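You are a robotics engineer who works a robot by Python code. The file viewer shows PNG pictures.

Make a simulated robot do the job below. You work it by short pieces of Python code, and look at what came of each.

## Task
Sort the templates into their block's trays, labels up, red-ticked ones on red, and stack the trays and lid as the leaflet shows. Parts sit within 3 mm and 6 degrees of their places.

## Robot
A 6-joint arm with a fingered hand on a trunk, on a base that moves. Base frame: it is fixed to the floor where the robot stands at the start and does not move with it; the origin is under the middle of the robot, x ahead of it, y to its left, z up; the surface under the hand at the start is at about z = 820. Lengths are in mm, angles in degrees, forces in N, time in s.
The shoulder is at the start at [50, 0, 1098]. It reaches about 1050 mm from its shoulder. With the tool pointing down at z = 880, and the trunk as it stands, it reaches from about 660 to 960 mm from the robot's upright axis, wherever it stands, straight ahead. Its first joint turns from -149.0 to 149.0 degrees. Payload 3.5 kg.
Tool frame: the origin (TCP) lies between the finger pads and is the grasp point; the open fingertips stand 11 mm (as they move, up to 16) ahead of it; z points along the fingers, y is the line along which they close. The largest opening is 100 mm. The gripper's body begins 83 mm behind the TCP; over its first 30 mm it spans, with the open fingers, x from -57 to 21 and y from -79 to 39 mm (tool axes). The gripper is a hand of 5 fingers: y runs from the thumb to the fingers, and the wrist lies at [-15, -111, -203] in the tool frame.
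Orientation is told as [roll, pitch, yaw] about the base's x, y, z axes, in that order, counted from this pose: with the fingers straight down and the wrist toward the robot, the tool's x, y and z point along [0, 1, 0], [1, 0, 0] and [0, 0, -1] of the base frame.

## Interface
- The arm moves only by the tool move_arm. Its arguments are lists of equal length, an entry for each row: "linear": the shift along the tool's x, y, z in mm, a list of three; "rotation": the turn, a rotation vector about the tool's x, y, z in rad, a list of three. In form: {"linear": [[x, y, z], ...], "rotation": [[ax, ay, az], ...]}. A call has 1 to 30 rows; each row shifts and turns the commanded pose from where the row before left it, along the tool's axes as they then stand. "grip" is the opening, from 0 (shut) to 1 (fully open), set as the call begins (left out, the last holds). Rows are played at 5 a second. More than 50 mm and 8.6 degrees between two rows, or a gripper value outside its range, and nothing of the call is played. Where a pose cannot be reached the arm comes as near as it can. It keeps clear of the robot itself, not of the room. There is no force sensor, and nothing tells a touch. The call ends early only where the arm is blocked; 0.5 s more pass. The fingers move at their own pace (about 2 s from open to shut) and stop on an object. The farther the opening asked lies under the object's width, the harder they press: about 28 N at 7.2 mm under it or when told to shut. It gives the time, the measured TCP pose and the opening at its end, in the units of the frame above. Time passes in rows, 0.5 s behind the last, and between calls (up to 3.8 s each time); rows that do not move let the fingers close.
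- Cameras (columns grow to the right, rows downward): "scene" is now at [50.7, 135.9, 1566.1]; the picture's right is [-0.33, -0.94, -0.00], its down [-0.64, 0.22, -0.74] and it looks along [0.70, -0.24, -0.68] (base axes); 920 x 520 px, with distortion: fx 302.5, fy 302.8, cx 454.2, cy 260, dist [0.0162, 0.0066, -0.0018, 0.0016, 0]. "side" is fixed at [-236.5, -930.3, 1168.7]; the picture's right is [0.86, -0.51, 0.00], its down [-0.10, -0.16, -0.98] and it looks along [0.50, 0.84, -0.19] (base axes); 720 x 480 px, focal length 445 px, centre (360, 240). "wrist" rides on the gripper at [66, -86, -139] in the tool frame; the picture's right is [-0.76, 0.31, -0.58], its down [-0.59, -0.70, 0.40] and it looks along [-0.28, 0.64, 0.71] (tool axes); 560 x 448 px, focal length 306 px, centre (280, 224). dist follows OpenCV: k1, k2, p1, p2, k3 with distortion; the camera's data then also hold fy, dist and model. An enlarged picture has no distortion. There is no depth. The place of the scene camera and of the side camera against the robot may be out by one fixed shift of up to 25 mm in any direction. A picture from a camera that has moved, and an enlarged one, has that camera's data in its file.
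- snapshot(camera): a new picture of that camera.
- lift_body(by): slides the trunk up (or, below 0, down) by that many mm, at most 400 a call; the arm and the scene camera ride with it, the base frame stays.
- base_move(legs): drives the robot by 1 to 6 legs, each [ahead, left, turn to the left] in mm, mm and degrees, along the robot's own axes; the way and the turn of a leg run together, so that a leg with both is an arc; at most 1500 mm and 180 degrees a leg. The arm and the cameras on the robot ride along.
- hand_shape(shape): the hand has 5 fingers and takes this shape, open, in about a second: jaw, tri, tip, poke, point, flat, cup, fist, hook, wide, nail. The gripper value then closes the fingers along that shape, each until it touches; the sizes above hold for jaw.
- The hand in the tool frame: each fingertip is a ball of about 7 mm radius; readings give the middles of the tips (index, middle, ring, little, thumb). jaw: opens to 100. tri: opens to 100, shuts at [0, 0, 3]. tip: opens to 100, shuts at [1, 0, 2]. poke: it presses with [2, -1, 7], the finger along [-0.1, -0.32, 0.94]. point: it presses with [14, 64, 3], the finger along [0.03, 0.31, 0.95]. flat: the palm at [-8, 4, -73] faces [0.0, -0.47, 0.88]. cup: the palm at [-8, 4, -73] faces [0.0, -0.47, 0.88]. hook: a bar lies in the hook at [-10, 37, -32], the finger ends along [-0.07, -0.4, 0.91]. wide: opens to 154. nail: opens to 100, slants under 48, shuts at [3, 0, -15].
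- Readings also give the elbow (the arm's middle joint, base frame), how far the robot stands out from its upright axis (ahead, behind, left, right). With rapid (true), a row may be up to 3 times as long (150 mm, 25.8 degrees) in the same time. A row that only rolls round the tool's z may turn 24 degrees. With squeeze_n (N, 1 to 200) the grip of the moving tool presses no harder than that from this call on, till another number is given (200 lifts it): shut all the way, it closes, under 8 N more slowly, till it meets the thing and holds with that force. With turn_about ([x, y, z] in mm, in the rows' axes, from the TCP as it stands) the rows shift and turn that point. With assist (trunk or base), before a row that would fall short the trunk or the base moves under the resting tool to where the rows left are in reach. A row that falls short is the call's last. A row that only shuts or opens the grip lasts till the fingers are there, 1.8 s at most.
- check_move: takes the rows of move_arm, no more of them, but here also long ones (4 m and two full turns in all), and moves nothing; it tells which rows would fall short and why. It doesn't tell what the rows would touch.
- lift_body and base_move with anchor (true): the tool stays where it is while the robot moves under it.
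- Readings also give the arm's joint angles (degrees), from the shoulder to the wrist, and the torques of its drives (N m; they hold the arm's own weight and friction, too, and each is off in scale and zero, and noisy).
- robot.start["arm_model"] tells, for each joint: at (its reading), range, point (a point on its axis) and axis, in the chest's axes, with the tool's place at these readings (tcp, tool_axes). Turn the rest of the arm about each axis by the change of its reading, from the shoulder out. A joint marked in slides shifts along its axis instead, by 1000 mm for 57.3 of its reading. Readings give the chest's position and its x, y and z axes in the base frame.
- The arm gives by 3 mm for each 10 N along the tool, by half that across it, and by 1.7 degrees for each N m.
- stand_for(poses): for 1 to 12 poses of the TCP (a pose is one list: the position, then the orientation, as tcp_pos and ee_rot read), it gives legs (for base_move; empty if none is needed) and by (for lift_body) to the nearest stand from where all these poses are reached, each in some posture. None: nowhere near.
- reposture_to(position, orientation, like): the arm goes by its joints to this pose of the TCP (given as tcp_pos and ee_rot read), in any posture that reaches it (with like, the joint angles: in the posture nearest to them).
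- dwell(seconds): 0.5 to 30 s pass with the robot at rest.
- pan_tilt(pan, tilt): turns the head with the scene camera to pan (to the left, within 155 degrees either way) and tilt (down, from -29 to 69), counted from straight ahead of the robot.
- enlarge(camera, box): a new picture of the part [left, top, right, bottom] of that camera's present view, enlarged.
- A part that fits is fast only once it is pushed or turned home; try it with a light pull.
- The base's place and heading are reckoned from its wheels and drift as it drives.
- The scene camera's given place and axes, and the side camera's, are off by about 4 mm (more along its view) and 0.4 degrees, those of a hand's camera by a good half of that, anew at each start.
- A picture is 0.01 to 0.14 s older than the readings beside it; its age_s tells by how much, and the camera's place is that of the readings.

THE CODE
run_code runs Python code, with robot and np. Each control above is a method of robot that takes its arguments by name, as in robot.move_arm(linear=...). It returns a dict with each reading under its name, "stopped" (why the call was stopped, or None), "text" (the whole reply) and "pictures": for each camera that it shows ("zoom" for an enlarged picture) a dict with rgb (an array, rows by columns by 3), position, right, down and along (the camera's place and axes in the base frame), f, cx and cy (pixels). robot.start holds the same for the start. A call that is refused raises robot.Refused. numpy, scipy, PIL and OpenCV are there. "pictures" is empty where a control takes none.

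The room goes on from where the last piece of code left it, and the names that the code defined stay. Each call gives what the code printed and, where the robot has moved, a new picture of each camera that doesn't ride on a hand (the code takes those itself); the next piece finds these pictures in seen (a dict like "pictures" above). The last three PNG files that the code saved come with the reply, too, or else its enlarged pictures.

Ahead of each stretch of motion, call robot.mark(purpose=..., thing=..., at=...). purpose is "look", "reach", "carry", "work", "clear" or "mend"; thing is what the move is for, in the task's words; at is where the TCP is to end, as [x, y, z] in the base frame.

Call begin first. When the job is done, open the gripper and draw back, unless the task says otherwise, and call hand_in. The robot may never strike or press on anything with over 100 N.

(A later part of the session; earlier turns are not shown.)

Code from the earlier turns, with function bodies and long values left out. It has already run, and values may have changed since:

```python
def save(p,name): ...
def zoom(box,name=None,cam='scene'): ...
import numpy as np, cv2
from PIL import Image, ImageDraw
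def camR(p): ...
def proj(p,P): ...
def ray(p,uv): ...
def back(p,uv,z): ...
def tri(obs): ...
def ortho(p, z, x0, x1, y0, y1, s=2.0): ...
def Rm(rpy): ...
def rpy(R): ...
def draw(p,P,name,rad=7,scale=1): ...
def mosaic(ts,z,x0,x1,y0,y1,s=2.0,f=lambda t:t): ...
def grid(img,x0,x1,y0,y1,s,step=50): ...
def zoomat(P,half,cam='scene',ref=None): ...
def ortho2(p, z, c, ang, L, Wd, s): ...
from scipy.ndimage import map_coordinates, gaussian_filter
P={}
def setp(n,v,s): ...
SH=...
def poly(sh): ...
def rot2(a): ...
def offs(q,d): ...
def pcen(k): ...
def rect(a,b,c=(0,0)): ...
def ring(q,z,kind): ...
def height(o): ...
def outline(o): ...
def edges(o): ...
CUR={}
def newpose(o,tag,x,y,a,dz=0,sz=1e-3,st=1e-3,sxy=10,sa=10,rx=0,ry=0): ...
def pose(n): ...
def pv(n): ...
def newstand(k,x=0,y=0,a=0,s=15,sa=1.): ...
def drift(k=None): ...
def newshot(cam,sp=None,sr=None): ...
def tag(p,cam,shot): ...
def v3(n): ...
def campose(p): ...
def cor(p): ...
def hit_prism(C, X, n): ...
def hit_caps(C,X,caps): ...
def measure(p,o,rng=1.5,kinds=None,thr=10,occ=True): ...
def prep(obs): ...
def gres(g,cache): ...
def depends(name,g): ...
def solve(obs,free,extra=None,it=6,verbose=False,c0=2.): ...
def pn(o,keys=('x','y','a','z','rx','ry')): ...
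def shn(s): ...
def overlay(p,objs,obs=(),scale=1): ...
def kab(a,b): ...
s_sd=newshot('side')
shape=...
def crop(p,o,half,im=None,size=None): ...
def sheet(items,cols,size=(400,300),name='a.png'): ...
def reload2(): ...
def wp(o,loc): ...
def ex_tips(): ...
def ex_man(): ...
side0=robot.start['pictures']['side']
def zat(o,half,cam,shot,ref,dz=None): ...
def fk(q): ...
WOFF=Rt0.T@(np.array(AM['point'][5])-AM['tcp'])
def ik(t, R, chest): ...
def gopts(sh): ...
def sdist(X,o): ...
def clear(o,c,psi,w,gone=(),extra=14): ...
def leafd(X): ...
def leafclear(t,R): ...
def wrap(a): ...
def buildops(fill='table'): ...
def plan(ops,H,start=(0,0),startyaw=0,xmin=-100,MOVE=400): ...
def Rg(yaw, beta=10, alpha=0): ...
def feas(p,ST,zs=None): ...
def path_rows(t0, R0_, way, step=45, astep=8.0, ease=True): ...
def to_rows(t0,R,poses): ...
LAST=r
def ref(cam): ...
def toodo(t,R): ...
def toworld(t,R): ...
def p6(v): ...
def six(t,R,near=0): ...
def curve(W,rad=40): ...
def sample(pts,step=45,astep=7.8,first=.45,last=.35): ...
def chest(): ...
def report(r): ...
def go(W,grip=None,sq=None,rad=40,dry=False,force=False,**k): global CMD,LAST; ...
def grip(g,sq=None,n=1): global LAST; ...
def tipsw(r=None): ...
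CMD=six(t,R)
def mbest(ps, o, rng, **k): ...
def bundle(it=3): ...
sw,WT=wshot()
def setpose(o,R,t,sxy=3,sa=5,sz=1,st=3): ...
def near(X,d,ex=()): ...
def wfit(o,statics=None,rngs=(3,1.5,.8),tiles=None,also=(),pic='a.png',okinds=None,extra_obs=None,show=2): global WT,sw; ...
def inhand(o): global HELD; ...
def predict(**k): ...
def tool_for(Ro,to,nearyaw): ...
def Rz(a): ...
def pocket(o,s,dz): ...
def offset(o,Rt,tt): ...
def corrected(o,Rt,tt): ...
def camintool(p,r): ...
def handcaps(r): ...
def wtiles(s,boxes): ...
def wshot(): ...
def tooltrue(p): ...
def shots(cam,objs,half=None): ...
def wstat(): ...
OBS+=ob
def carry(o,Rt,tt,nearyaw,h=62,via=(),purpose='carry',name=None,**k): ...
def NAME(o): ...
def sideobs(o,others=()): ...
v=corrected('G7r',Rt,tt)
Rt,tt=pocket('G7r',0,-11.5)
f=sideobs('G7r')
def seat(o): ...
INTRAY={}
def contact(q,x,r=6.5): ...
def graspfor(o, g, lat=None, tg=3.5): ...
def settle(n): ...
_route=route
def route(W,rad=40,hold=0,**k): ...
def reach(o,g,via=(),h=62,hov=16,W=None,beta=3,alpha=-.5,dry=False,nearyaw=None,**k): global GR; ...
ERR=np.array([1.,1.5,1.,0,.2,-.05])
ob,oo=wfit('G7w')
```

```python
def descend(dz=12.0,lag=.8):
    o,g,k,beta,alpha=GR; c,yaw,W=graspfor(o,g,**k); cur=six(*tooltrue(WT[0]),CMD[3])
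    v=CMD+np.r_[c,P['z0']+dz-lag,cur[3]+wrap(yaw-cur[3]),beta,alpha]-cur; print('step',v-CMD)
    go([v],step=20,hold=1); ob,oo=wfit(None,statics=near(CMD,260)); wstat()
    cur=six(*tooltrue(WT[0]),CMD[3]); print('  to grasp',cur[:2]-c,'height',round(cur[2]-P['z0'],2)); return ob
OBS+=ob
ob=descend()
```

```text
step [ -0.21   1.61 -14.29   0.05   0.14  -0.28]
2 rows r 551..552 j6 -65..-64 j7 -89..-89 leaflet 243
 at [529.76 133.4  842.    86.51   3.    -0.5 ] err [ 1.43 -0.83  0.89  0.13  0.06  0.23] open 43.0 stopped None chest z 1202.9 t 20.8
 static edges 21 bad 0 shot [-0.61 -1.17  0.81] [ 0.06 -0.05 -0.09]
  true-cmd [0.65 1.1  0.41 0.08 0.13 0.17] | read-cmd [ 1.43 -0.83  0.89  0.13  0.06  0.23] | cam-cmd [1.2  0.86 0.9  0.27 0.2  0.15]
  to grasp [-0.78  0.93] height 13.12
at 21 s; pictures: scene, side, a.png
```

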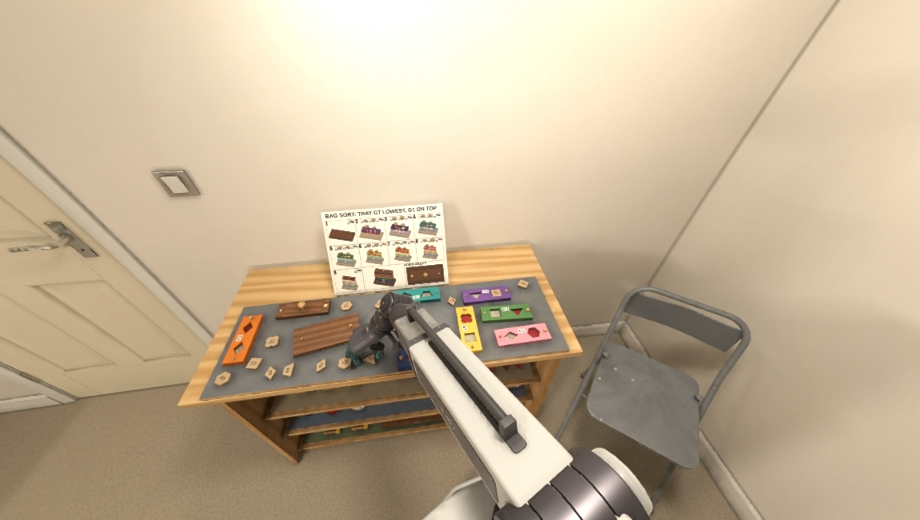

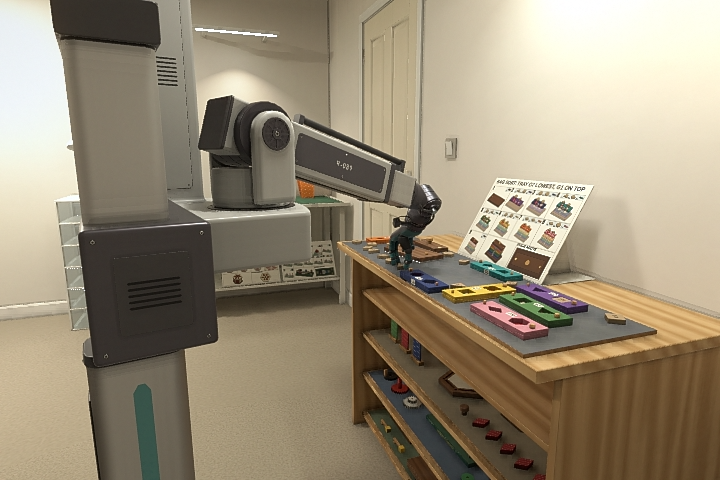

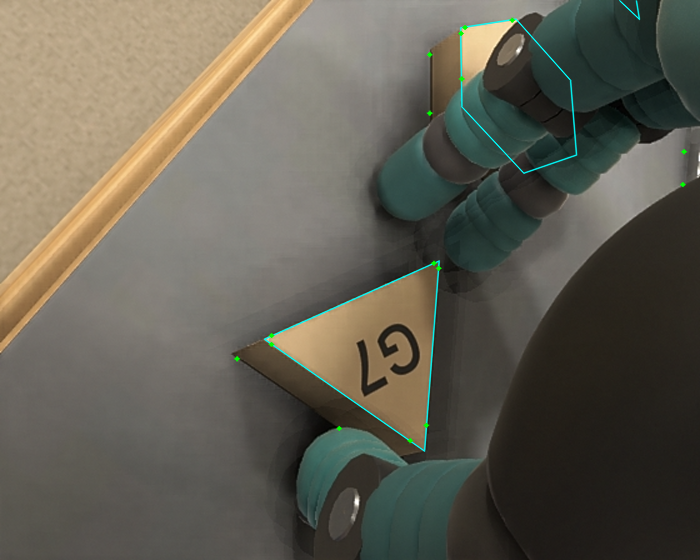

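```python
t,R=tooltrue(WT[0]); ftm=np.array([[9.3,28.3,4.3],[-8.9,28.1,4.5],[0,-29.5,3.3]]); T=t+ftm@R.T; print(T-[0,0,P['z0']],np.array(LAST['fingertips'])[[0,1,4]])
p=zat('G7w',20,'side',s_sd,side0); q=cor(p)
im=Image.fromarray(cv2.resize(p['rgb'].astype(np.uint8),None,fx=3,fy=3,interpolation=cv2.INTER_CUBIC)); d=ImageDraw.Draw(im)
for X in T:
    u=proj(q,X)[0]*3; rr=3*7*q['f']/((X-q['position'])@q['along']); d.ellipse([u[0]-rr,u[1]-rr,u[0]+rr,u[1]+rr],outline=(255,0,0))
    u=proj(q,[X[0],X[1],P['z0']])[0]*3; d.ellipse([u[0]-2,u[1]-2,u[0]+2,u[1]+2],fill=(255,255,0))
u=proj(q,t)[0]*3; im.crop((u[0]-400,u[1]-250,u[0]+400,u[1]+200)).save('a.png')
p=wtiles(sw,[[210,210,350,380]])[0]; draw(cor(p),T,'b.png')
```

```text
[[521.71 164.18   8.6 ]
 [539.84 162.85   9.38]
 [527.35 105.91   9.53]] [[  9.5  28.2   4.6]
 [ -9.2  28.    4. ]
 [  0.1 -29.    1.8]]
at 21 s; pictures: a.png, b.png
```

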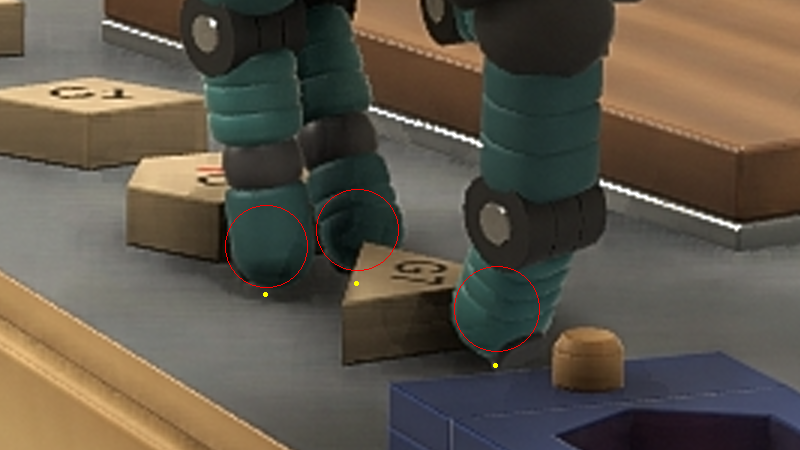

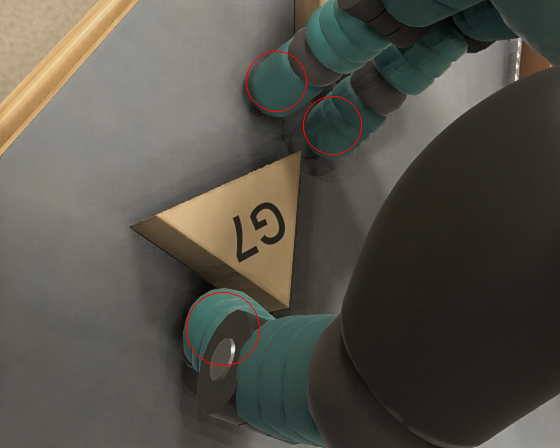

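```python
def close_on(o,dv=np.zeros(6),sq=8,hold=5):
    global LAST,CMD
    lin,rot=to_rows(*p6(CMD),[p6(CMD+dv)]); 
    LAST=robot.move_arm(linear=lin+[[0,0,0]],rotation=rot+[[0,0,0]],grip=0,squeeze_n=sq); CMD=CMD+dv; report(LAST); print(' tips',np.array(LAST['fingertips'])[[0,1,4]].tolist())
close_on('G7w',np.array([0.4,0,2.,0,0,.5]))
```

```text
at [530.96 135.21 843.    86.51   2.8    0.1 ] err [ 2.22  0.97 -0.11  0.13 -0.14  0.33] open 29.0 stopped None chest z 1202.8 t 21.6
 tips [[8.2, 18.0, 3.6], [-9.4, 21.5, 3.9], [0.3, -23.6, 4.1]]
at 22 s; pictures: scene, side
```

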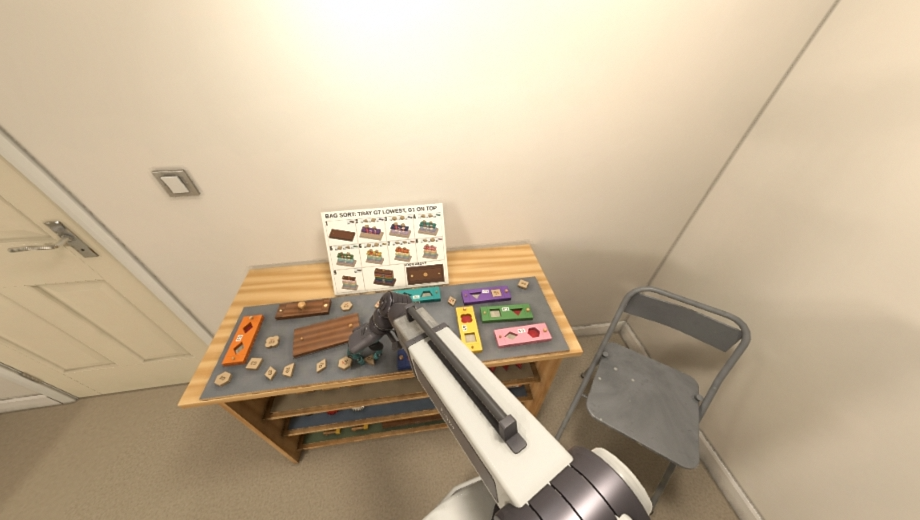

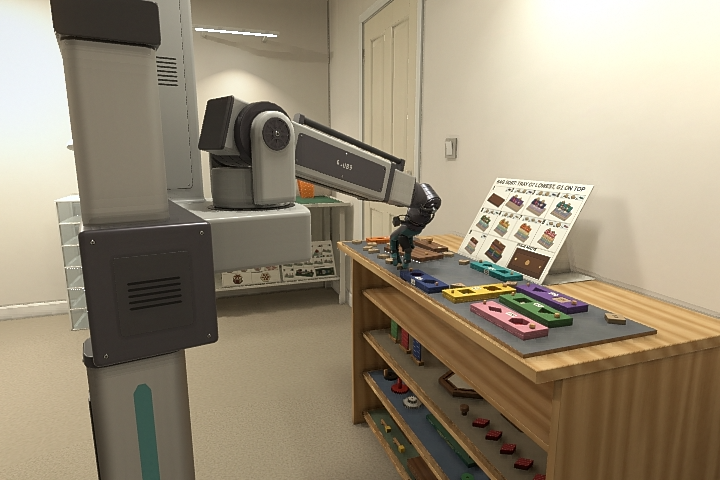

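```python
grip(0,8,n=3)
def refit_grasp(o,shift=-2.,side=True):
    R,t=pose(o); ey=rot2(CMD[3])@[1,0]; setpose(o,R,t+np.r_[ey*shift,0],3,6,.5,2)
    f=sideobs(o) if side else None
    ob,oo=wfit(o,rngs=(3.5,2,1,.8),extra_obs=(lambda r:f(r) if r<1.5 else []) if side else None); wstat(); inhand(o); return ob,oo
ob,oo=refit_grasp('G7w')
```

```text
at [530.96 135.21 843.    86.51   2.8    0.1 ] err [ 2.22  0.97 -0.11  0.13 -0.14  0.33] open 19.9 stopped None chest z 1202.8 t 22.8
 tips [[8.0, 19.4, 4.2], [-8.5, 6.0, 4.6], [0.3, -23.6, 4.1]]
 static edges 19 bad 1 shot [-0.88 -0.56 -0.47] [ 0.03 -0.1  -0.02]
  G7w edges 4 bad 1 [ 524.73  129.41 -125.12   -0.08    0.21   -0.59] sd [0.13 0.15 0.17 0.1  0.38 0.37]
  true-cmd [ 0.38  1.15 -0.05  0.05 -0.    0.22] | read-cmd [ 2.22  0.97 -0.11  0.13 -0.14  0.33] | cam-cmd [ 0.3   1.54 -0.3   0.09  0.01  0.21]
  in hand [ 4.75 -6.24 14.51]
at 23 s; pictures: scene, side, a.png
```

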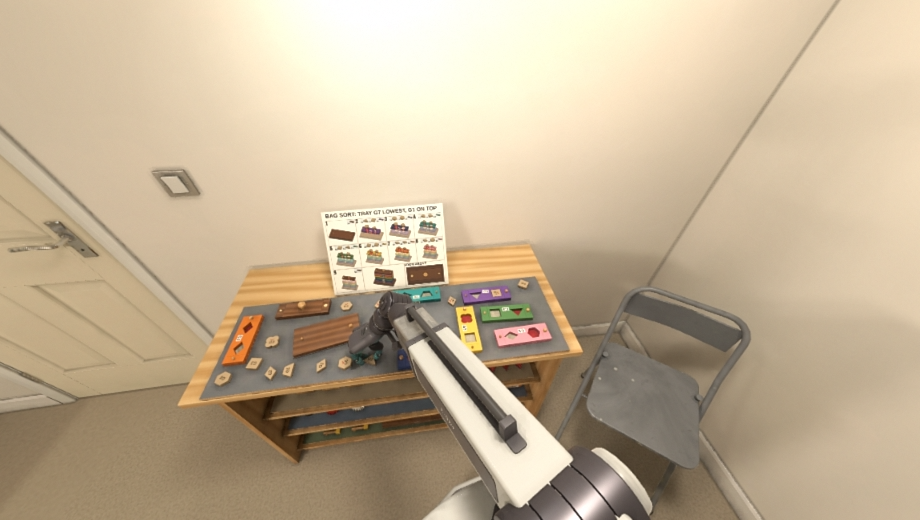

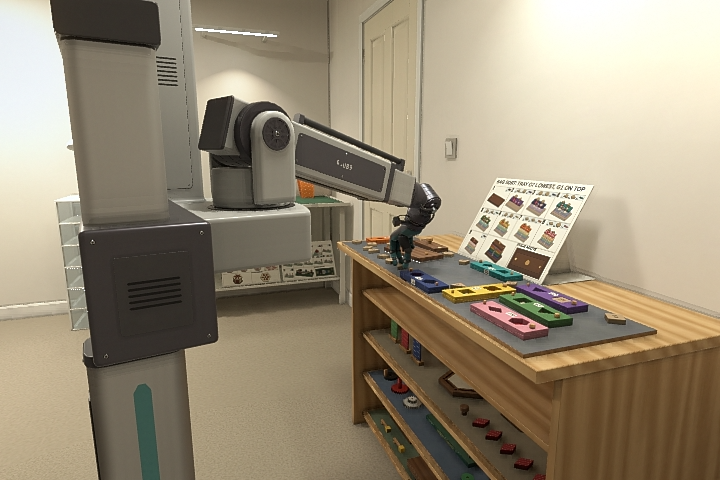

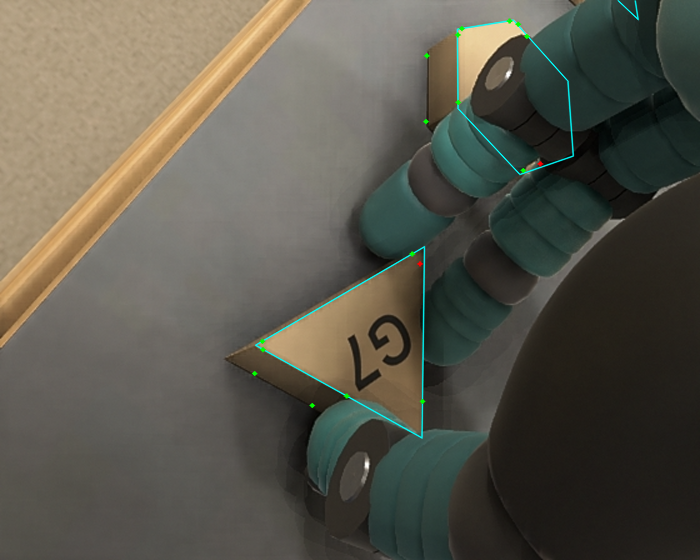

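```python
grip(0,8,n=1)
ob,oo=refit_grasp('G7w',0)
```

```text
at [530.96 135.21 843.    86.51   2.8    0.1 ] err [ 2.22  0.97 -0.11  0.13 -0.14  0.33] open 17.5 stopped None chest z 1202.8 t 23.5
 tips [[9.2, 17.0, 4.0], [-9.4, 4.6, 2.5], [0.9, -19.0, 2.2]]
 static edges 16 bad 0 shot [-0.96 -0.61 -0.48] [ 0.04 -0.11 -0.01]
  G7w edges 2 bad 0 [ 521.13  127.77 -130.69   -1.28   -2.     -1.43] sd [0.25 0.32 0.23 0.23 0.86 0.74]
  true-cmd [ 0.33  1.14 -0.06  0.04  0.02  0.23] | read-cmd [ 2.22  0.97 -0.11  0.13 -0.14  0.33] | cam-cmd [ 0.28  1.54 -0.31  0.1   0.    0.21]
  in hand [ 8.25 -8.09 15.53]
at 23 s; pictures: scene, side, a.png
```

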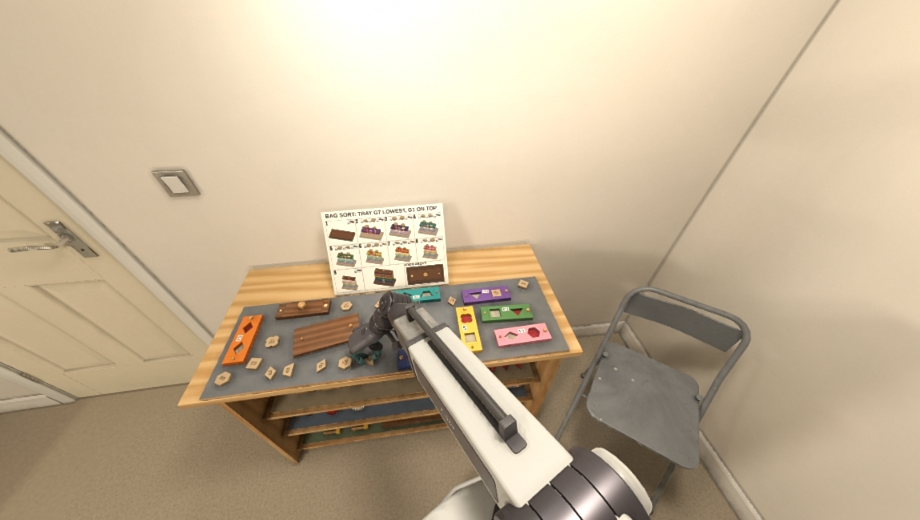

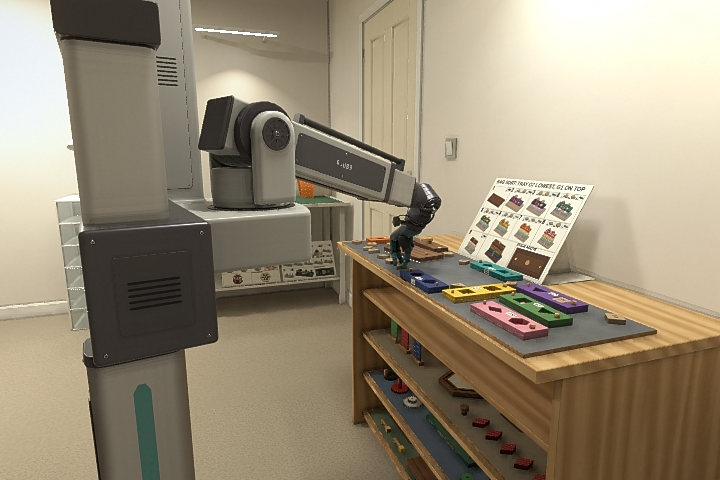

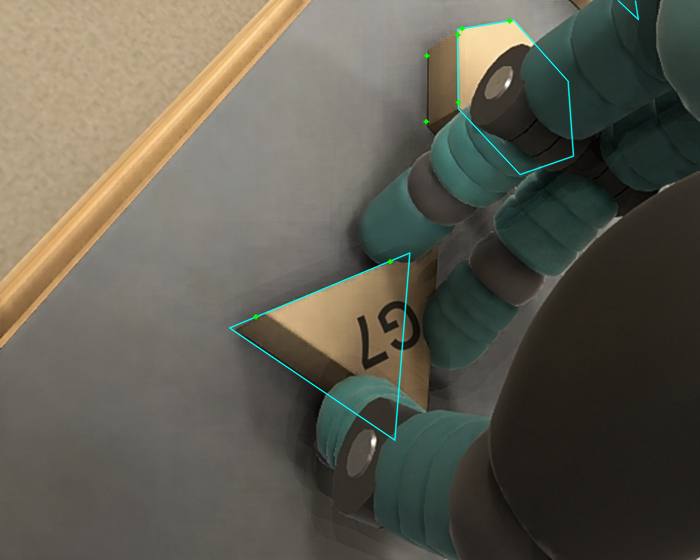

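```python
def coarse(o,p,rxy=7,ra=12,dxy=.7,da=1.5,R=None,t=None):
    if R is None: R,t=pose(o)
    q=cor(p); im=gaussian_filter(p['rgb'].astype(np.float32),(1.5,1.5,0)); H,W=im.shape[:2]
    gx=np.gradient(im,axis=1); gy=np.gradient(im,axis=0)
    S=[];D=[]
    for a,b,kind in edges(o):
        if kind=='bot':
            e=b-a; nn=R@np.array([e[1],-e[0],0]); v=q['position']-t
            if nn@v/np.linalg.norm(v)/np.linalg.norm(nn)<.3: continue
        Ln=np.linalg.norm(b-a); n=max(2,int(Ln/2.5))
        for s in (np.arange(n)+.5)/n: S.append(a+(b-a)*s); D.append((b-a)/Ln)
    S=np.array(S); D=np.array(D); g=np.arange(-rxy,rxy+.01,dxy); G=np.array([(x,y,0) for x in g for y in g]); best=(-1,)
    for a in np.arange(-ra,ra+.01,da):
        Ra=Rz(a)@R; X=S@Ra.T+t; d=proj(q,X+D@Ra.T)-proj(q,X); d/=np.linalg.norm(d,axis=1)[:,None]
        uv=proj(q,(X[None]+G[:,None]).reshape(-1,3)).reshape(len(G),len(S),2)
        u=np.clip(uv[...,0].astype(int),0,W-1); v=np.clip(uv[...,1].astype(int),0,H-1)
        gn=np.linalg.norm(gx[v,u]*d[None,:,1:2]-gy[v,u]*d[None,:,0:1],axis=2); gt=np.linalg.norm(gx[v,u]*d[None,:,0:1]+gy[v,u]*d[None,:,1:2],axis=2)
        sc=np.clip(gn-2*gt,0,8).mean(1); j=sc.argmax()
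        if sc[j]>best[0]: best=(sc[j],Ra,t+G[j],a,G[j])
    print('  coarse',round(float(best[0]),2),best[3],best[4]); return best[1],best[2]
R,t=pose('G7w'); R=Rz(-126); t=np.array([525,131,P['z0']])
R,t=coarse('G7w',WT[2],R=R,t=t); setpose('G7w',R,t,3,6,1,4)
f=sideobs('G7w'); ob,oo=wfit('G7w',tiles=WT,rngs=(1.5,1,.8),extra_obs=f); inhand('G7w')
sheet([(f.p,'G7w',50,['G7w'],f(1))],1,(700,400),'b.png')
```

```text
coarse 4.09 -3.0 [0.7 2.8 0. ]
 static edges 16 bad 0 shot [-0.86 -0.57 -0.49] [ 0.03 -0.09 -0.02]
  G7w edges 4 bad 0 [ 525.79  133.02 -131.1    -0.18   -0.8    -2.57] sd [0.13 0.15 0.18 0.11 0.37 0.42]
  in hand [ 3.9  -2.55 14.67]
at 23 s; pictures: a.png, b.png
```

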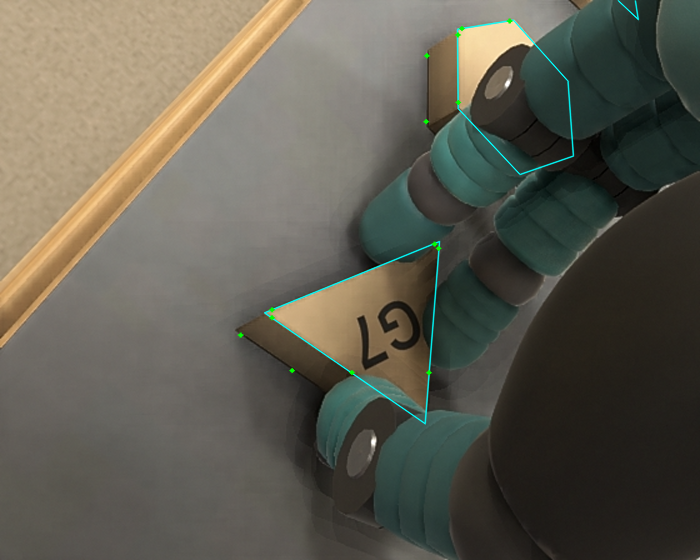

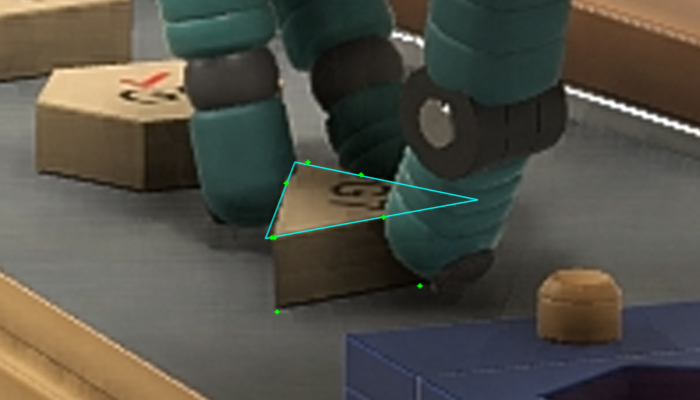

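```python
ERR=np.array([1.,1.5,-.5,0,.1,.1])
setpose('G7w',Rz(pv('G7w')[2]),pose('G7w')[1]); inhand('G7w')
Rt,tt=pocket('G7w',0,7)
S=carry('G7w',Rt,tt,-64,dry=True); print(S[-1])
def hover_measure(o,Rt,tt,also=(),side=True,sz=1.,st=3,coarse_=True):
    global sw,WT
    predict(); sw,WT=wshot()
    wfit(None,statics=near(CMD,260,[o]),tiles=WT,pic=None,rngs=(3,1.5))
    t,R=tooltrue(WT[0]); R,t=R@HELD[1],t+R@HELD[2]
    if coarse_ and o in SH: R,t=coarse(o,WT[2],4,9,.5,1,R,t)
    setpose(o,R,t,2,4,sz,st); f=sideobs(o) if side else None
    ob,oo=wfit(o,tiles=WT,rngs=(1.5,1,.8),extra_obs=f,also=also); wstat(); offset(o,Rt,tt); inhand(o)
    if side: sheet([(f.p,o,50 if o in SH else 120,[o],f(1))],1,(600,340),'b.png')
    return ob,oo
S,ok,info=route([CMD+[0,0,60,0,0,0],S[-1]+[0,0,40,0,0,0],S[-1]]); print(ok)
if ok:
    carry('G7w',Rt,tt,-64,hold=1); print(LAST['fingertips'])
    ob,oo=hover_measure('G7w',Rt,tt)
```

```text
in hand [ 3.9  -2.55 14.67]
23 rows r 478..604 j6 -67..-41 j7 -87..69 leaflet 118
[ 649.31 -267.21  866.82  -63.7     2.83   -0.1 ]
False
at 23 s; pictures: none, as the robot has not moved
```

```python
_curve=curve
def curve(W,rad=40):
    pts=_curve(W,rad); ch=chest(); sh=ch+[50.9,.4,.3]
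    w=np.array([p6(v)[0]+p6(v)[1]@WOFF-sh for v in pts]); r=np.linalg.norm(w,axis=1)
    lo=min(497,r[0]-3,r[-1]-3); hi=max(797,r[0]+3,r[-1]+3)
    rn=np.clip(r,lo,hi); h=np.hypot(w[:,0],w[:,1]); d=np.sqrt(rn**2-w[:,2]**2)-h
    pts[:,:2]+=w[:,:2]/h[:,None]*d[:,None]; return pts
carry('G7w',Rt,tt,-64,hold=1); print(LAST['fingertips'])
ob,oo=hover_measure('G7w',Rt,tt)
```

```text
23 rows r 497..604 j6 -67..-42 j7 -87..69 leaflet 118
 at [ 650.62 -266.57  866.8   -63.59    2.6    -0.3 ] err [ 1.3   0.64 -0.02  0.11 -0.23 -0.2 ] open 14.4 stopped None chest z 1202.5 t 28.7
[[8.0, 16.1, 3.4], [-9.4, 4.6, 2.5], [-22.7, -18.5, -55.1], [-31.7, -17.7, -61.4], [-0.1, -19.4, 1.7]]
 static edges 23 bad 4 shot [ 0.11  0.4  -1.53] [-0.27 -0.18  0.2 ]
  coarse 4.22 2.0 [1. 0. 0.]
 static edges 34 bad 3 shot [ 2.08 -0.73  0.75] [ 0.08 -0.02  0.09]
  G7w edges 4 bad 0 [ 652.45 -264.09   80.1    24.58    1.95    0.43] sd [0.08 0.09 0.18 0.06 0.22 0.3 ]
  true-cmd [ 0.64 -1.02  0.77  0.09 -0.15 -0.05] | read-cmd [ 1.3   0.64 -0.02  0.11 -0.23 -0.2 ] | cam-cmd [ 1.38  1.32 -0.5   0.05 -0.25 -0.05]
  off [ 0.44 -2.06  1.51] rot [1.96 0.41 1.33] worst corner xy 2.51 z 0.7 2.06
  in hand [ 4.76 -2.64 14.4 ]
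at 29 s; pictures: scene, side, a.png, b.png
```

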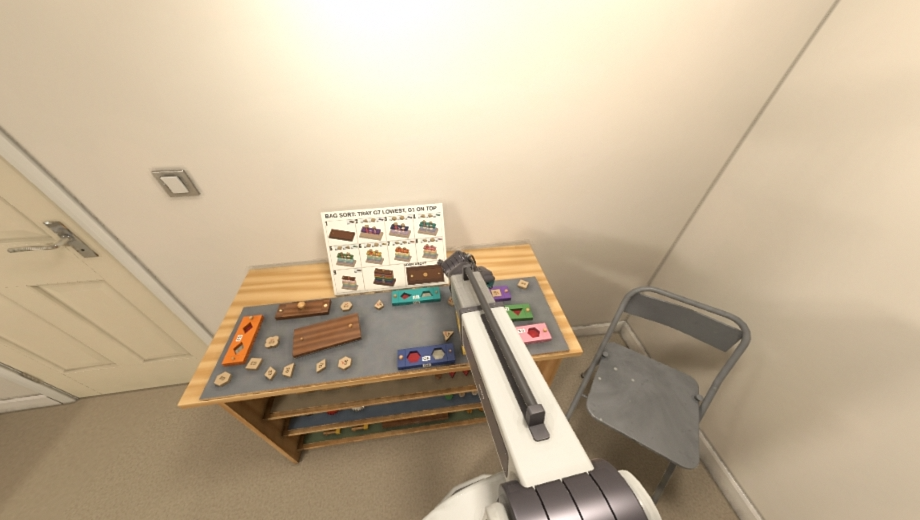

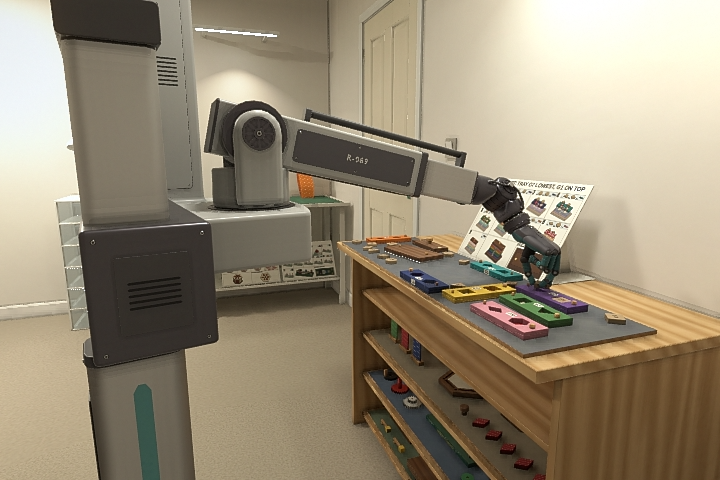

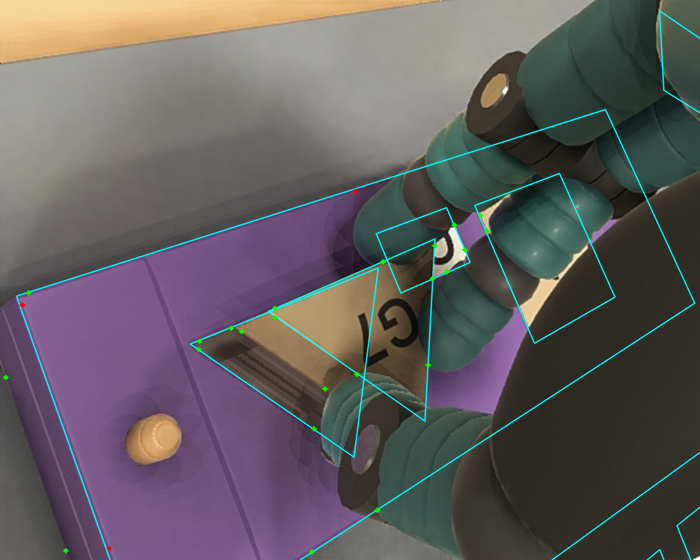

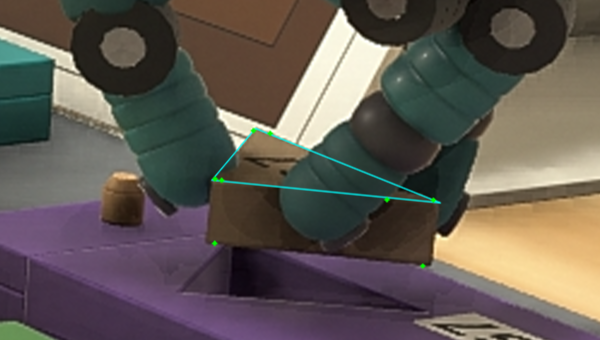

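```python
def sideobs(o,others=()):
    p=zat(o,25 if o in SH else 70,'side',s_sd,side0); p['caps']=handcaps(LAST); ps={}
    for k in others: ps[k]=zat(k,60,'side',s_sd,side0); ps[k]['caps']=p['caps']
    def f(rng): return measure(p,o,min(rng,1.5))+[m for k in others for m in measure(ps[k],k,min(rng,1.5))]
    f.p=p; f.ps=ps; return f
old=pv('G7'); setpose('G7',*pose('G7'),1.5,1,1e-3,1e-3)
f=sideobs('G7w',['G7']); ob,oo=wfit('G7w',tiles=WT,rngs=(2,1,.8),extra_obs=f,also=['G7']); print(old,pv('G7')); wstat()
Rt,tt=pocket('G7w',0,7); offset('G7w',Rt,tt); inhand('G7w')
for m in ob:
    if abs(m['res']).max()>2: print(m['n'],m['i'],m['kind'],m['res'],m['sig'])
```

```text
static edges 35 bad 2 shot [ 2.2  -0.46  0.81] [ 0.02 -0.03  0.05]
  G7w edges 4 bad 0 [ 652.42 -264.13   79.98   24.55    1.6    -0.14] sd [0.11 0.09 0.19 0.08 0.24 0.48]
[ 643.24 -298.02   78.78    0.      0.      0.  ] [ 643.04 -297.93   78.76    0.      0.      0.  ]
  true-cmd [ 0.48 -1.12  0.75  0.09 -0.18 -0.11] | read-cmd [ 1.3   0.64 -0.02  0.11 -0.23 -0.2 ] | cam-cmd [ 1.38  1.32 -0.5   0.05 -0.25 -0.05]
  off [ 0.6  -2.18  1.48] rot [ 1.6  -0.16  1.22] worst corner xy 2.62 z 0.87 2.05
  in hand [ 4.9  -2.65 14.4 ]
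G1@0 10 pkr [-1.87 -2.06] 0.14761091525849696
G7@13 0 top [-4.32 -0.33] 0.10169050151362748
G7@13 2 top [-2.25 -0.91] 0.10711392976304683
G7@13 13 pkw [3.78 4.15] 0.09004059560696986
G7@13 9 pkr [-2.31 -1.96] 0.20650849748224967
G7@13 8 pkr [ 0.49 -3.74] 0.23083701915997468
at 29 s; pictures: a.png
```

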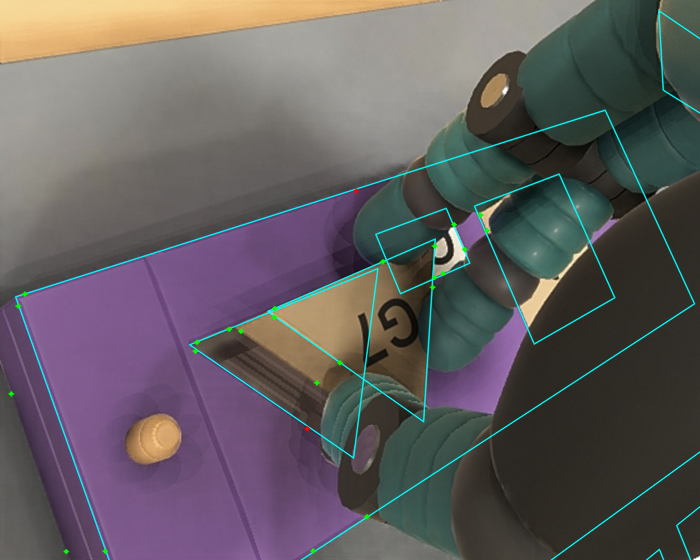

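```python
def remeasure(o,Rt,tt,side=True,pic='a.png',also=()):
    global sw,WT
    sw,WT=wshot(); wfit(None,statics=near(CMD,260,[o]),tiles=WT,pic=None,rngs=(3,1.5))
    t,R=tooltrue(WT[0]); setpose(o,R@HELD[1],t+R@HELD[2],.7,1,.5,1); f=sideobs(o,also) if side else None
    ob,oo=wfit(o,tiles=WT,rngs=(1.2,.8),extra_obs=f,pic=pic,also=also); wstat(); offset(o,Rt,tt); inhand(o); return ob,oo
def align(o,Rt,tt,**k):
    v=corrected(o,Rt,tt); print('step',v-CMD); go([v],hold=1); return remeasure(o,Rt,tt,**k)
OBS+=[m for m in ob if m['p']['cam']=='wrist']
Rt,tt=pocket('G7w',0,1.2); ob,oo=align('G7w',Rt,tt)
```

```text
step [-0.65  2.64 -7.16 -1.2   0.84 -1.37]
1 rows r 608..608 j6 -63..-63 j7 72..72 leaflet 121
 at [ 649.51 -264.37  859.1   -64.59    3.3    -1.7 ] err [ 0.85  0.19 -0.56  0.31 -0.37 -0.22] open 14.4 stopped None chest z 1202.5 t 29.2
 static edges 35 bad 1 shot [ 1.35 -0.87  0.59] [ 0.02 -0.06 -0.02]
 static edges 34 bad 2 shot [ 1.3  -0.83  0.65] [ 0.03 -0.07 -0.01]
  G7w edges 4 bad 1 [ 652.76 -262.33   79.05   17.29   -1.16   -0.82] sd [0.09 0.09 0.21 0.06 0.23 0.3 ]
  true-cmd [ 0.85 -1.23  0.4   0.28 -0.32 -0.24] | read-cmd [ 0.85  0.19 -0.56  0.31 -0.37 -0.22] | cam-cmd [ 1.17  0.51 -0.24  0.35 -0.35 -0.21]
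  off [ 0.94 -0.38  0.02] rot [-1.16 -0.82  0.29] worst corner xy 1.1 z -0.32 0.54
  in hand [ 5.24 -2.17 14.03]
at 29 s; pictures: scene, side, a.png
```

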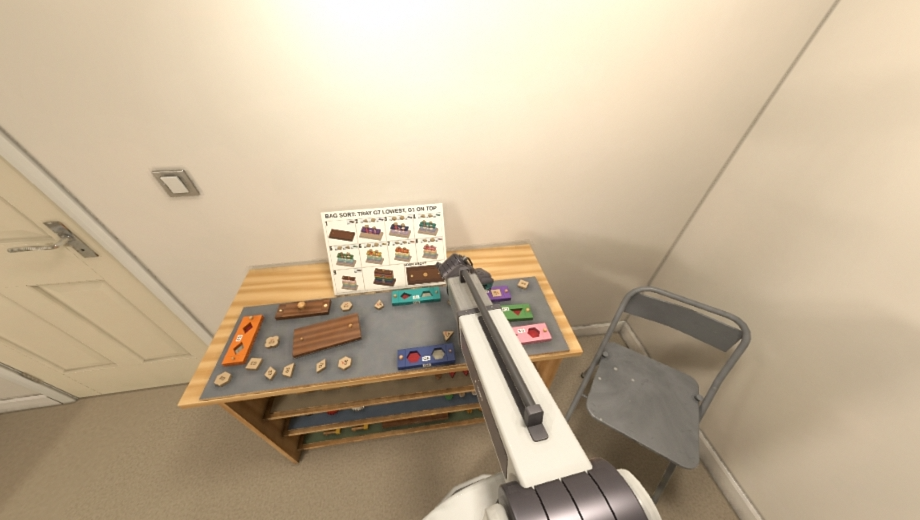

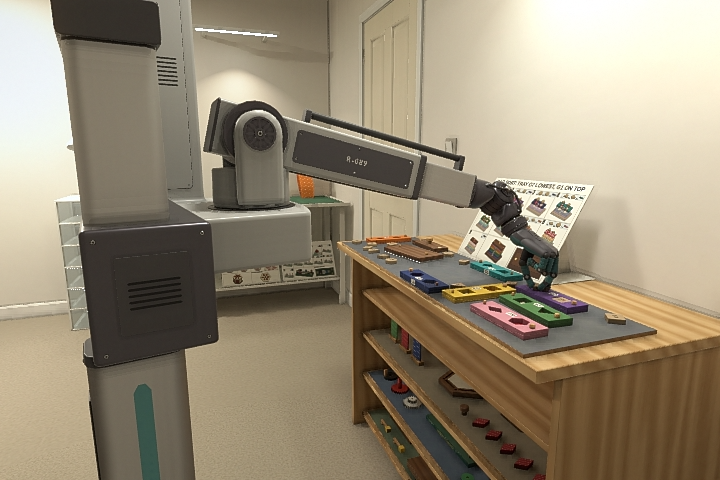

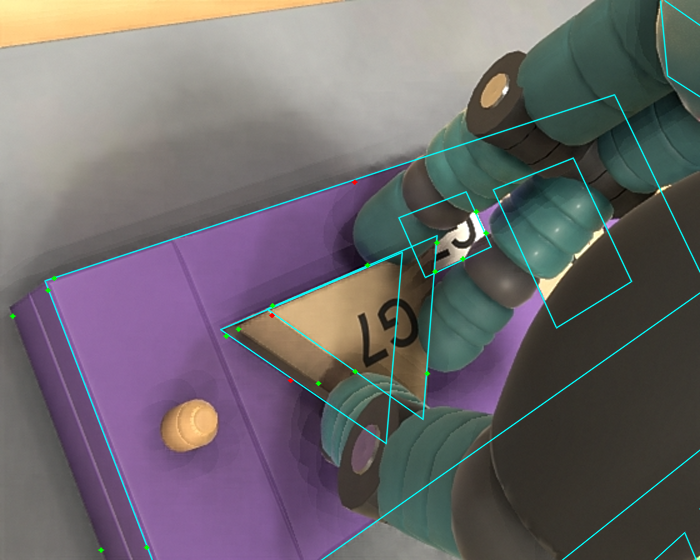

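```python
OBS+=ob; bundle(); print({k:round(float(P[k]),2) for k in shape[:22]})
p=wtiles(sw,[[215,240,345,344]])[0]; WT=WT[:2]+[p]+WT[2:]
f=sideobs('G7w',['G7']); ob,oo=wfit('G7w',tiles=WT,rngs=(1.,.7),extra_obs=f,also=['G7'],pic=None); Rt,tt=pocket('G7w',0,1.2); offset('G7w',Rt,tt)
for m in oo+measure(f.p,'G7w',.7): print(m['p']['cam'],m['i'],m['kind'],m.get('res'),round(m['sig'],2))
Image.fromarray(np.hstack([overlay(p,[],[],1.3),overlay(p,['G7w','G7'],ob+oo,1.3)])).save('a.png')
sheet([(f.p,'G7w',35,[],[]),(f.p,'G7w',35,['G7w','G7'],f(.7))],2,(700,400),'b.png')
```

```text
edges 1028 median 0.37 out 0.01
wrist [-4.57 -1.11  1.68] [-0.04 -0.27  0.1 ] z0 828.36 0.45 stand [-0.63 -1.18  0.07]
{'tt': 10.96, 'th': 16.06, 'W': 58.05, 'bL': 199.21, 'bW': 99.63, 'bh': 18.65, 'lh': 15.98, 'cl': 0.92, 'sq': 32.08, 'hx': 20.08, 'rha': 21.58, 'rhb': 14.54, 'trb': 21.1, 'trh': 28.1, 'tzb': 21.06, 'tzt': 11.02, 'tzh': 23.99, 'kl': 39.57, 'kw': 16.01, 'kp': 13.01, 'qc': 7.46, 'qr': 10.9}
 static edges 34 bad 0 shot [-0.05 -0.39 -0.38] [ 0.04 -0.03 -0.02]
  G7w edges 4 bad 1 [ 653.26 -262.01   78.77   17.04   -0.9    -0.76] sd [0.09 0.09 0.17 0.07 0.22 0.3 ]
  off [ 0.98 -0.32 -0.22] rot [-0.9  -0.76  0.01] worst corner xy 1.03 z -0.52 0.2
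wrist 0 top [0.41 0.52] 0.07
wrist 1 top [1.32 0.35] 0.07
wrist 4 bot [-1.   -1.53] 0.18
wrist 2 top [7.33 0.19] 0.07
side 0 top None 0.13
side 1 top None 0.14
side 2 top None 0.13
side 5 bot None 0.33
at 29 s; pictures: a.png, b.png
```

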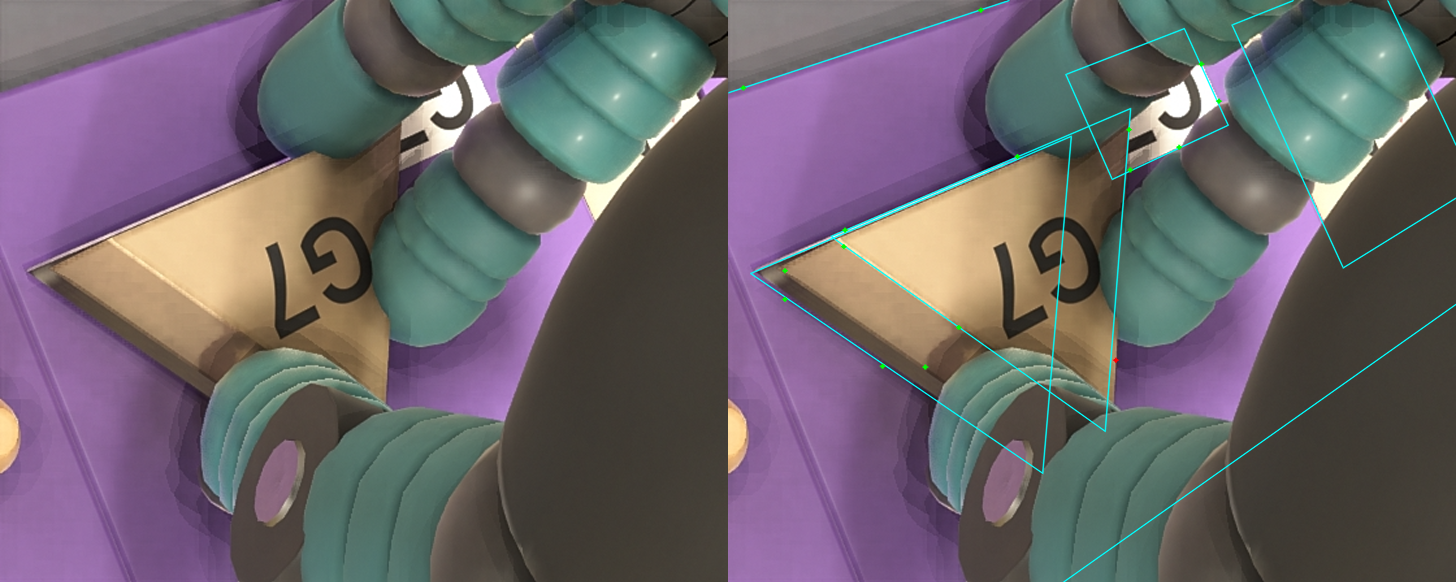

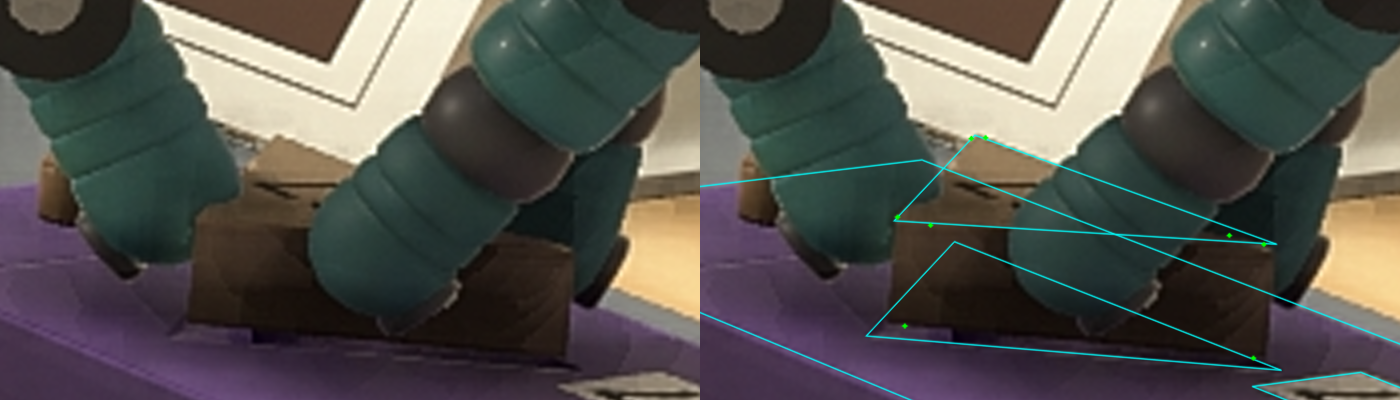

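```python
def insert(o,s,dz=-1.8,gain=1.15,**k):
    Rt,tt=pocket(o,s,0); Ro,to=pose(o); v=corrected(o,Rz(pv(o[:2])[2]+s),tt); d=v-CMD
    # keep the tilt as it is, correct place and heading only
    Ro2=Rz(wrap(pv(o[:2])[2]+s-pv(o)[2]))@Ro; d=corrected(o,Ro2,tt)-CMD; d[:2]*=gain
    a=CMD+d; a[2]=CMD[2]; b=CMD+d; b[2]+=dz; print('step',b-CMD)
    global LAST
    lin,rot=to_rows(*p6(CMD),[p6(a),p6(b),p6(b)]); LAST=robot.move_arm(linear=lin,rotation=rot); globals()['CMD']=b; report(LAST)
    return remeasure(o,Rt,tt,**k)
def wshot():
    s=newshot('wrist',.8,.12); return s,wtiles(s,[[0,0,280,224],[0,224,280,448],[150,185,370,361],[200,0,480,224],[200,224,480,448],[215,240,345,344]])
inhand('G7w'); ob,oo=insert('G7w',0)
Image.fromarray(np.hstack([overlay(WT[5],[],[],1),overlay(WT[5],['G7w','G7'],ob+oo,1)])).save('a.png')
```

```text
in hand [ 5.55 -1.27 13.94]
step [-1.12  0.37 -2.78 -0.01  0.   -0.  ]
 at [ 648.87 -266.23  857.4   -64.63    3.2    -1.7 ] err [ 1.33 -2.04  0.52  0.28 -0.47 -0.22] open 14.7 stopped None chest z 1202.5 t 30.1
 static edges 34 bad 3 shot [-0.56 -0.24 -0.71] [ 0.04 -0.04  0.03]
 static edges 34 bad 1 shot [-0.47 -0.2  -0.81] [ 0.01 -0.04  0.  ]
  G7w edges 3 bad 0 [ 652.68 -262.14   79.32   15.41   -1.18    0.27] sd [0.08 0.09 0.19 0.07 0.22 0.33]
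  true-cmd [ 1.33 -0.83  0.72  0.3  -0.41 -0.19] | read-cmd [ 1.33 -2.04  0.52  0.28 -0.47 -0.22] | cam-cmd [ 0.66 -1.11  0.14  0.36 -0.41 -0.13]
  off [ 0.4  -0.45 -0.66] rot [-1.17  0.27  0.57] worst corner xy 0.74 z -1.11 -0.22
  in hand [ 5.46 -1.37 13.52]
at 30 s; pictures: scene, side, a.png
```

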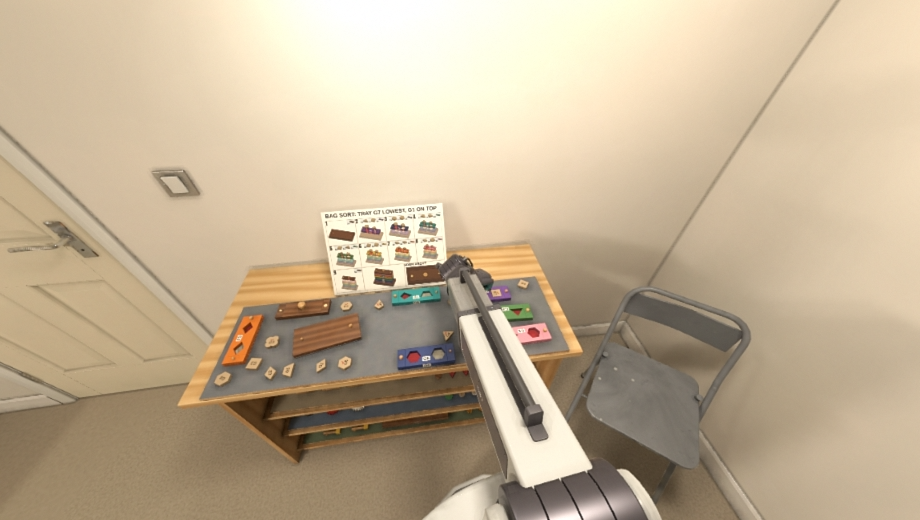

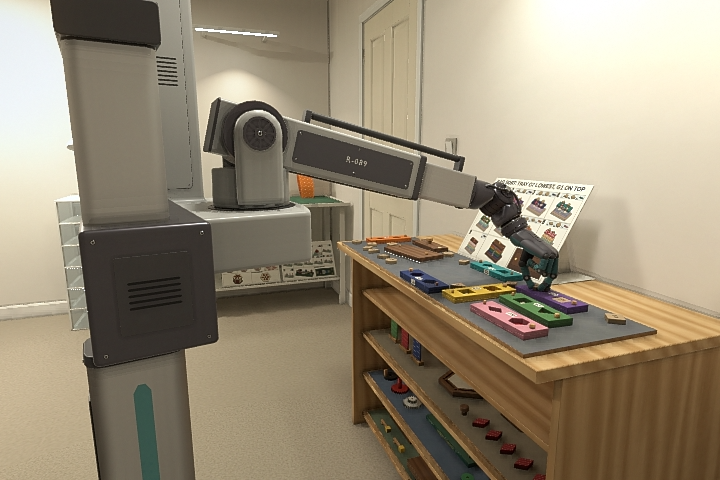

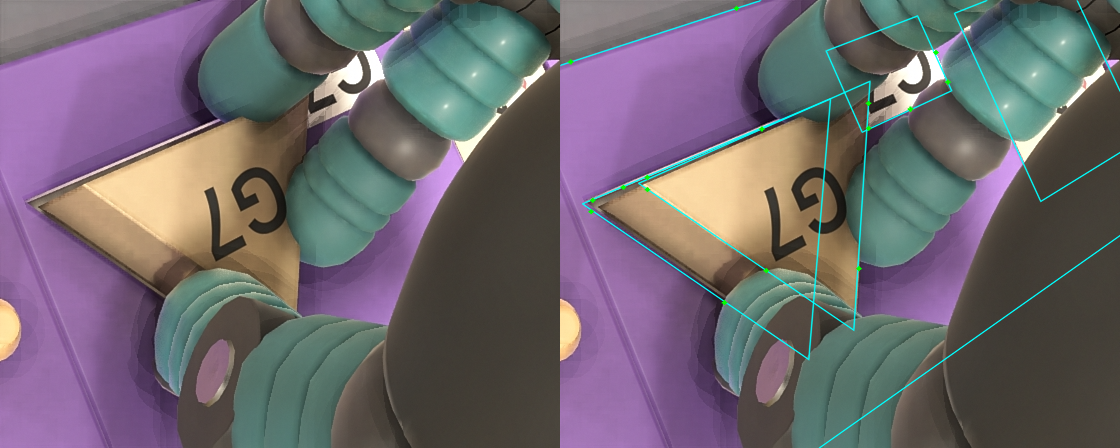

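```python
def release(o,s,W):
    robot.mark(purpose='clear',thing=NAME(o),at=toodo(CMD[:3],np.eye(3))[0].round(1).tolist())
    grip(W)
    Rt,tt=pocket(o,s,-12); setpose(o,Rt,tt,1,2,1.5,3); T=o[:2]; setpose(T,*pose(T),1.5,1,1e-3,1e-3); f=sideobs(o,[T])
    ob,oo=wfit(o,extra_obs=f,okinds=['top'],rngs=(1.5,1,.6),also=[T],pic=None); wstat(); offset(o,*pocket(o,s,-12))
    u,h=crop(f.p,o,45); sc=560/(2*h)
    b=cv2.getRectSubPix(cv2.resize(f.p['rgb'].astype(np.uint8),None,fx=sc,fy=sc),(560,448),(float(u[0]*sc),float(u[1]*sc)))
    Image.fromarray(np.hstack([overlay(WT[2],[],[],1),b])).save('a.png')
release('G7w',0,38)
```

```text
at [ 647.87 -264.34  857.8   -64.63    3.2    -1.4 ] err [ 0.33 -0.14  0.92  0.28 -0.47  0.08] open 40.9 stopped None chest z 1202.5 t 33.2
 tips [[8.7, 25.3, 4.1], [-9.0, 25.9, 4.0], [0.1, -30.9, 3.1]]
 static edges 36 bad 2 shot [ 0.57  0.25 -0.32] [-0.05 -0.06 -0.01]
  G7w edges 3 bad 0 [ 652.32 -262.7    78.89    4.12   -0.2     0.04] sd [0.07 0.08 0.12 0.07 0.2  0.28]
  true-cmd [ 0.61 -0.06  1.28  0.3  -0.39 -0.  ] | read-cmd [ 0.33 -0.14  0.92  0.28 -0.47  0.08] | cam-cmd [ 1.85  0.38  0.4   0.32 -0.35  0.08]
  off [ 0.08 -0.7   0.06] rot [-0.2   0.04  0.23] worst corner xy 0.78 z -0.02 0.13
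at 33 s; pictures: scene, side, a.png
```

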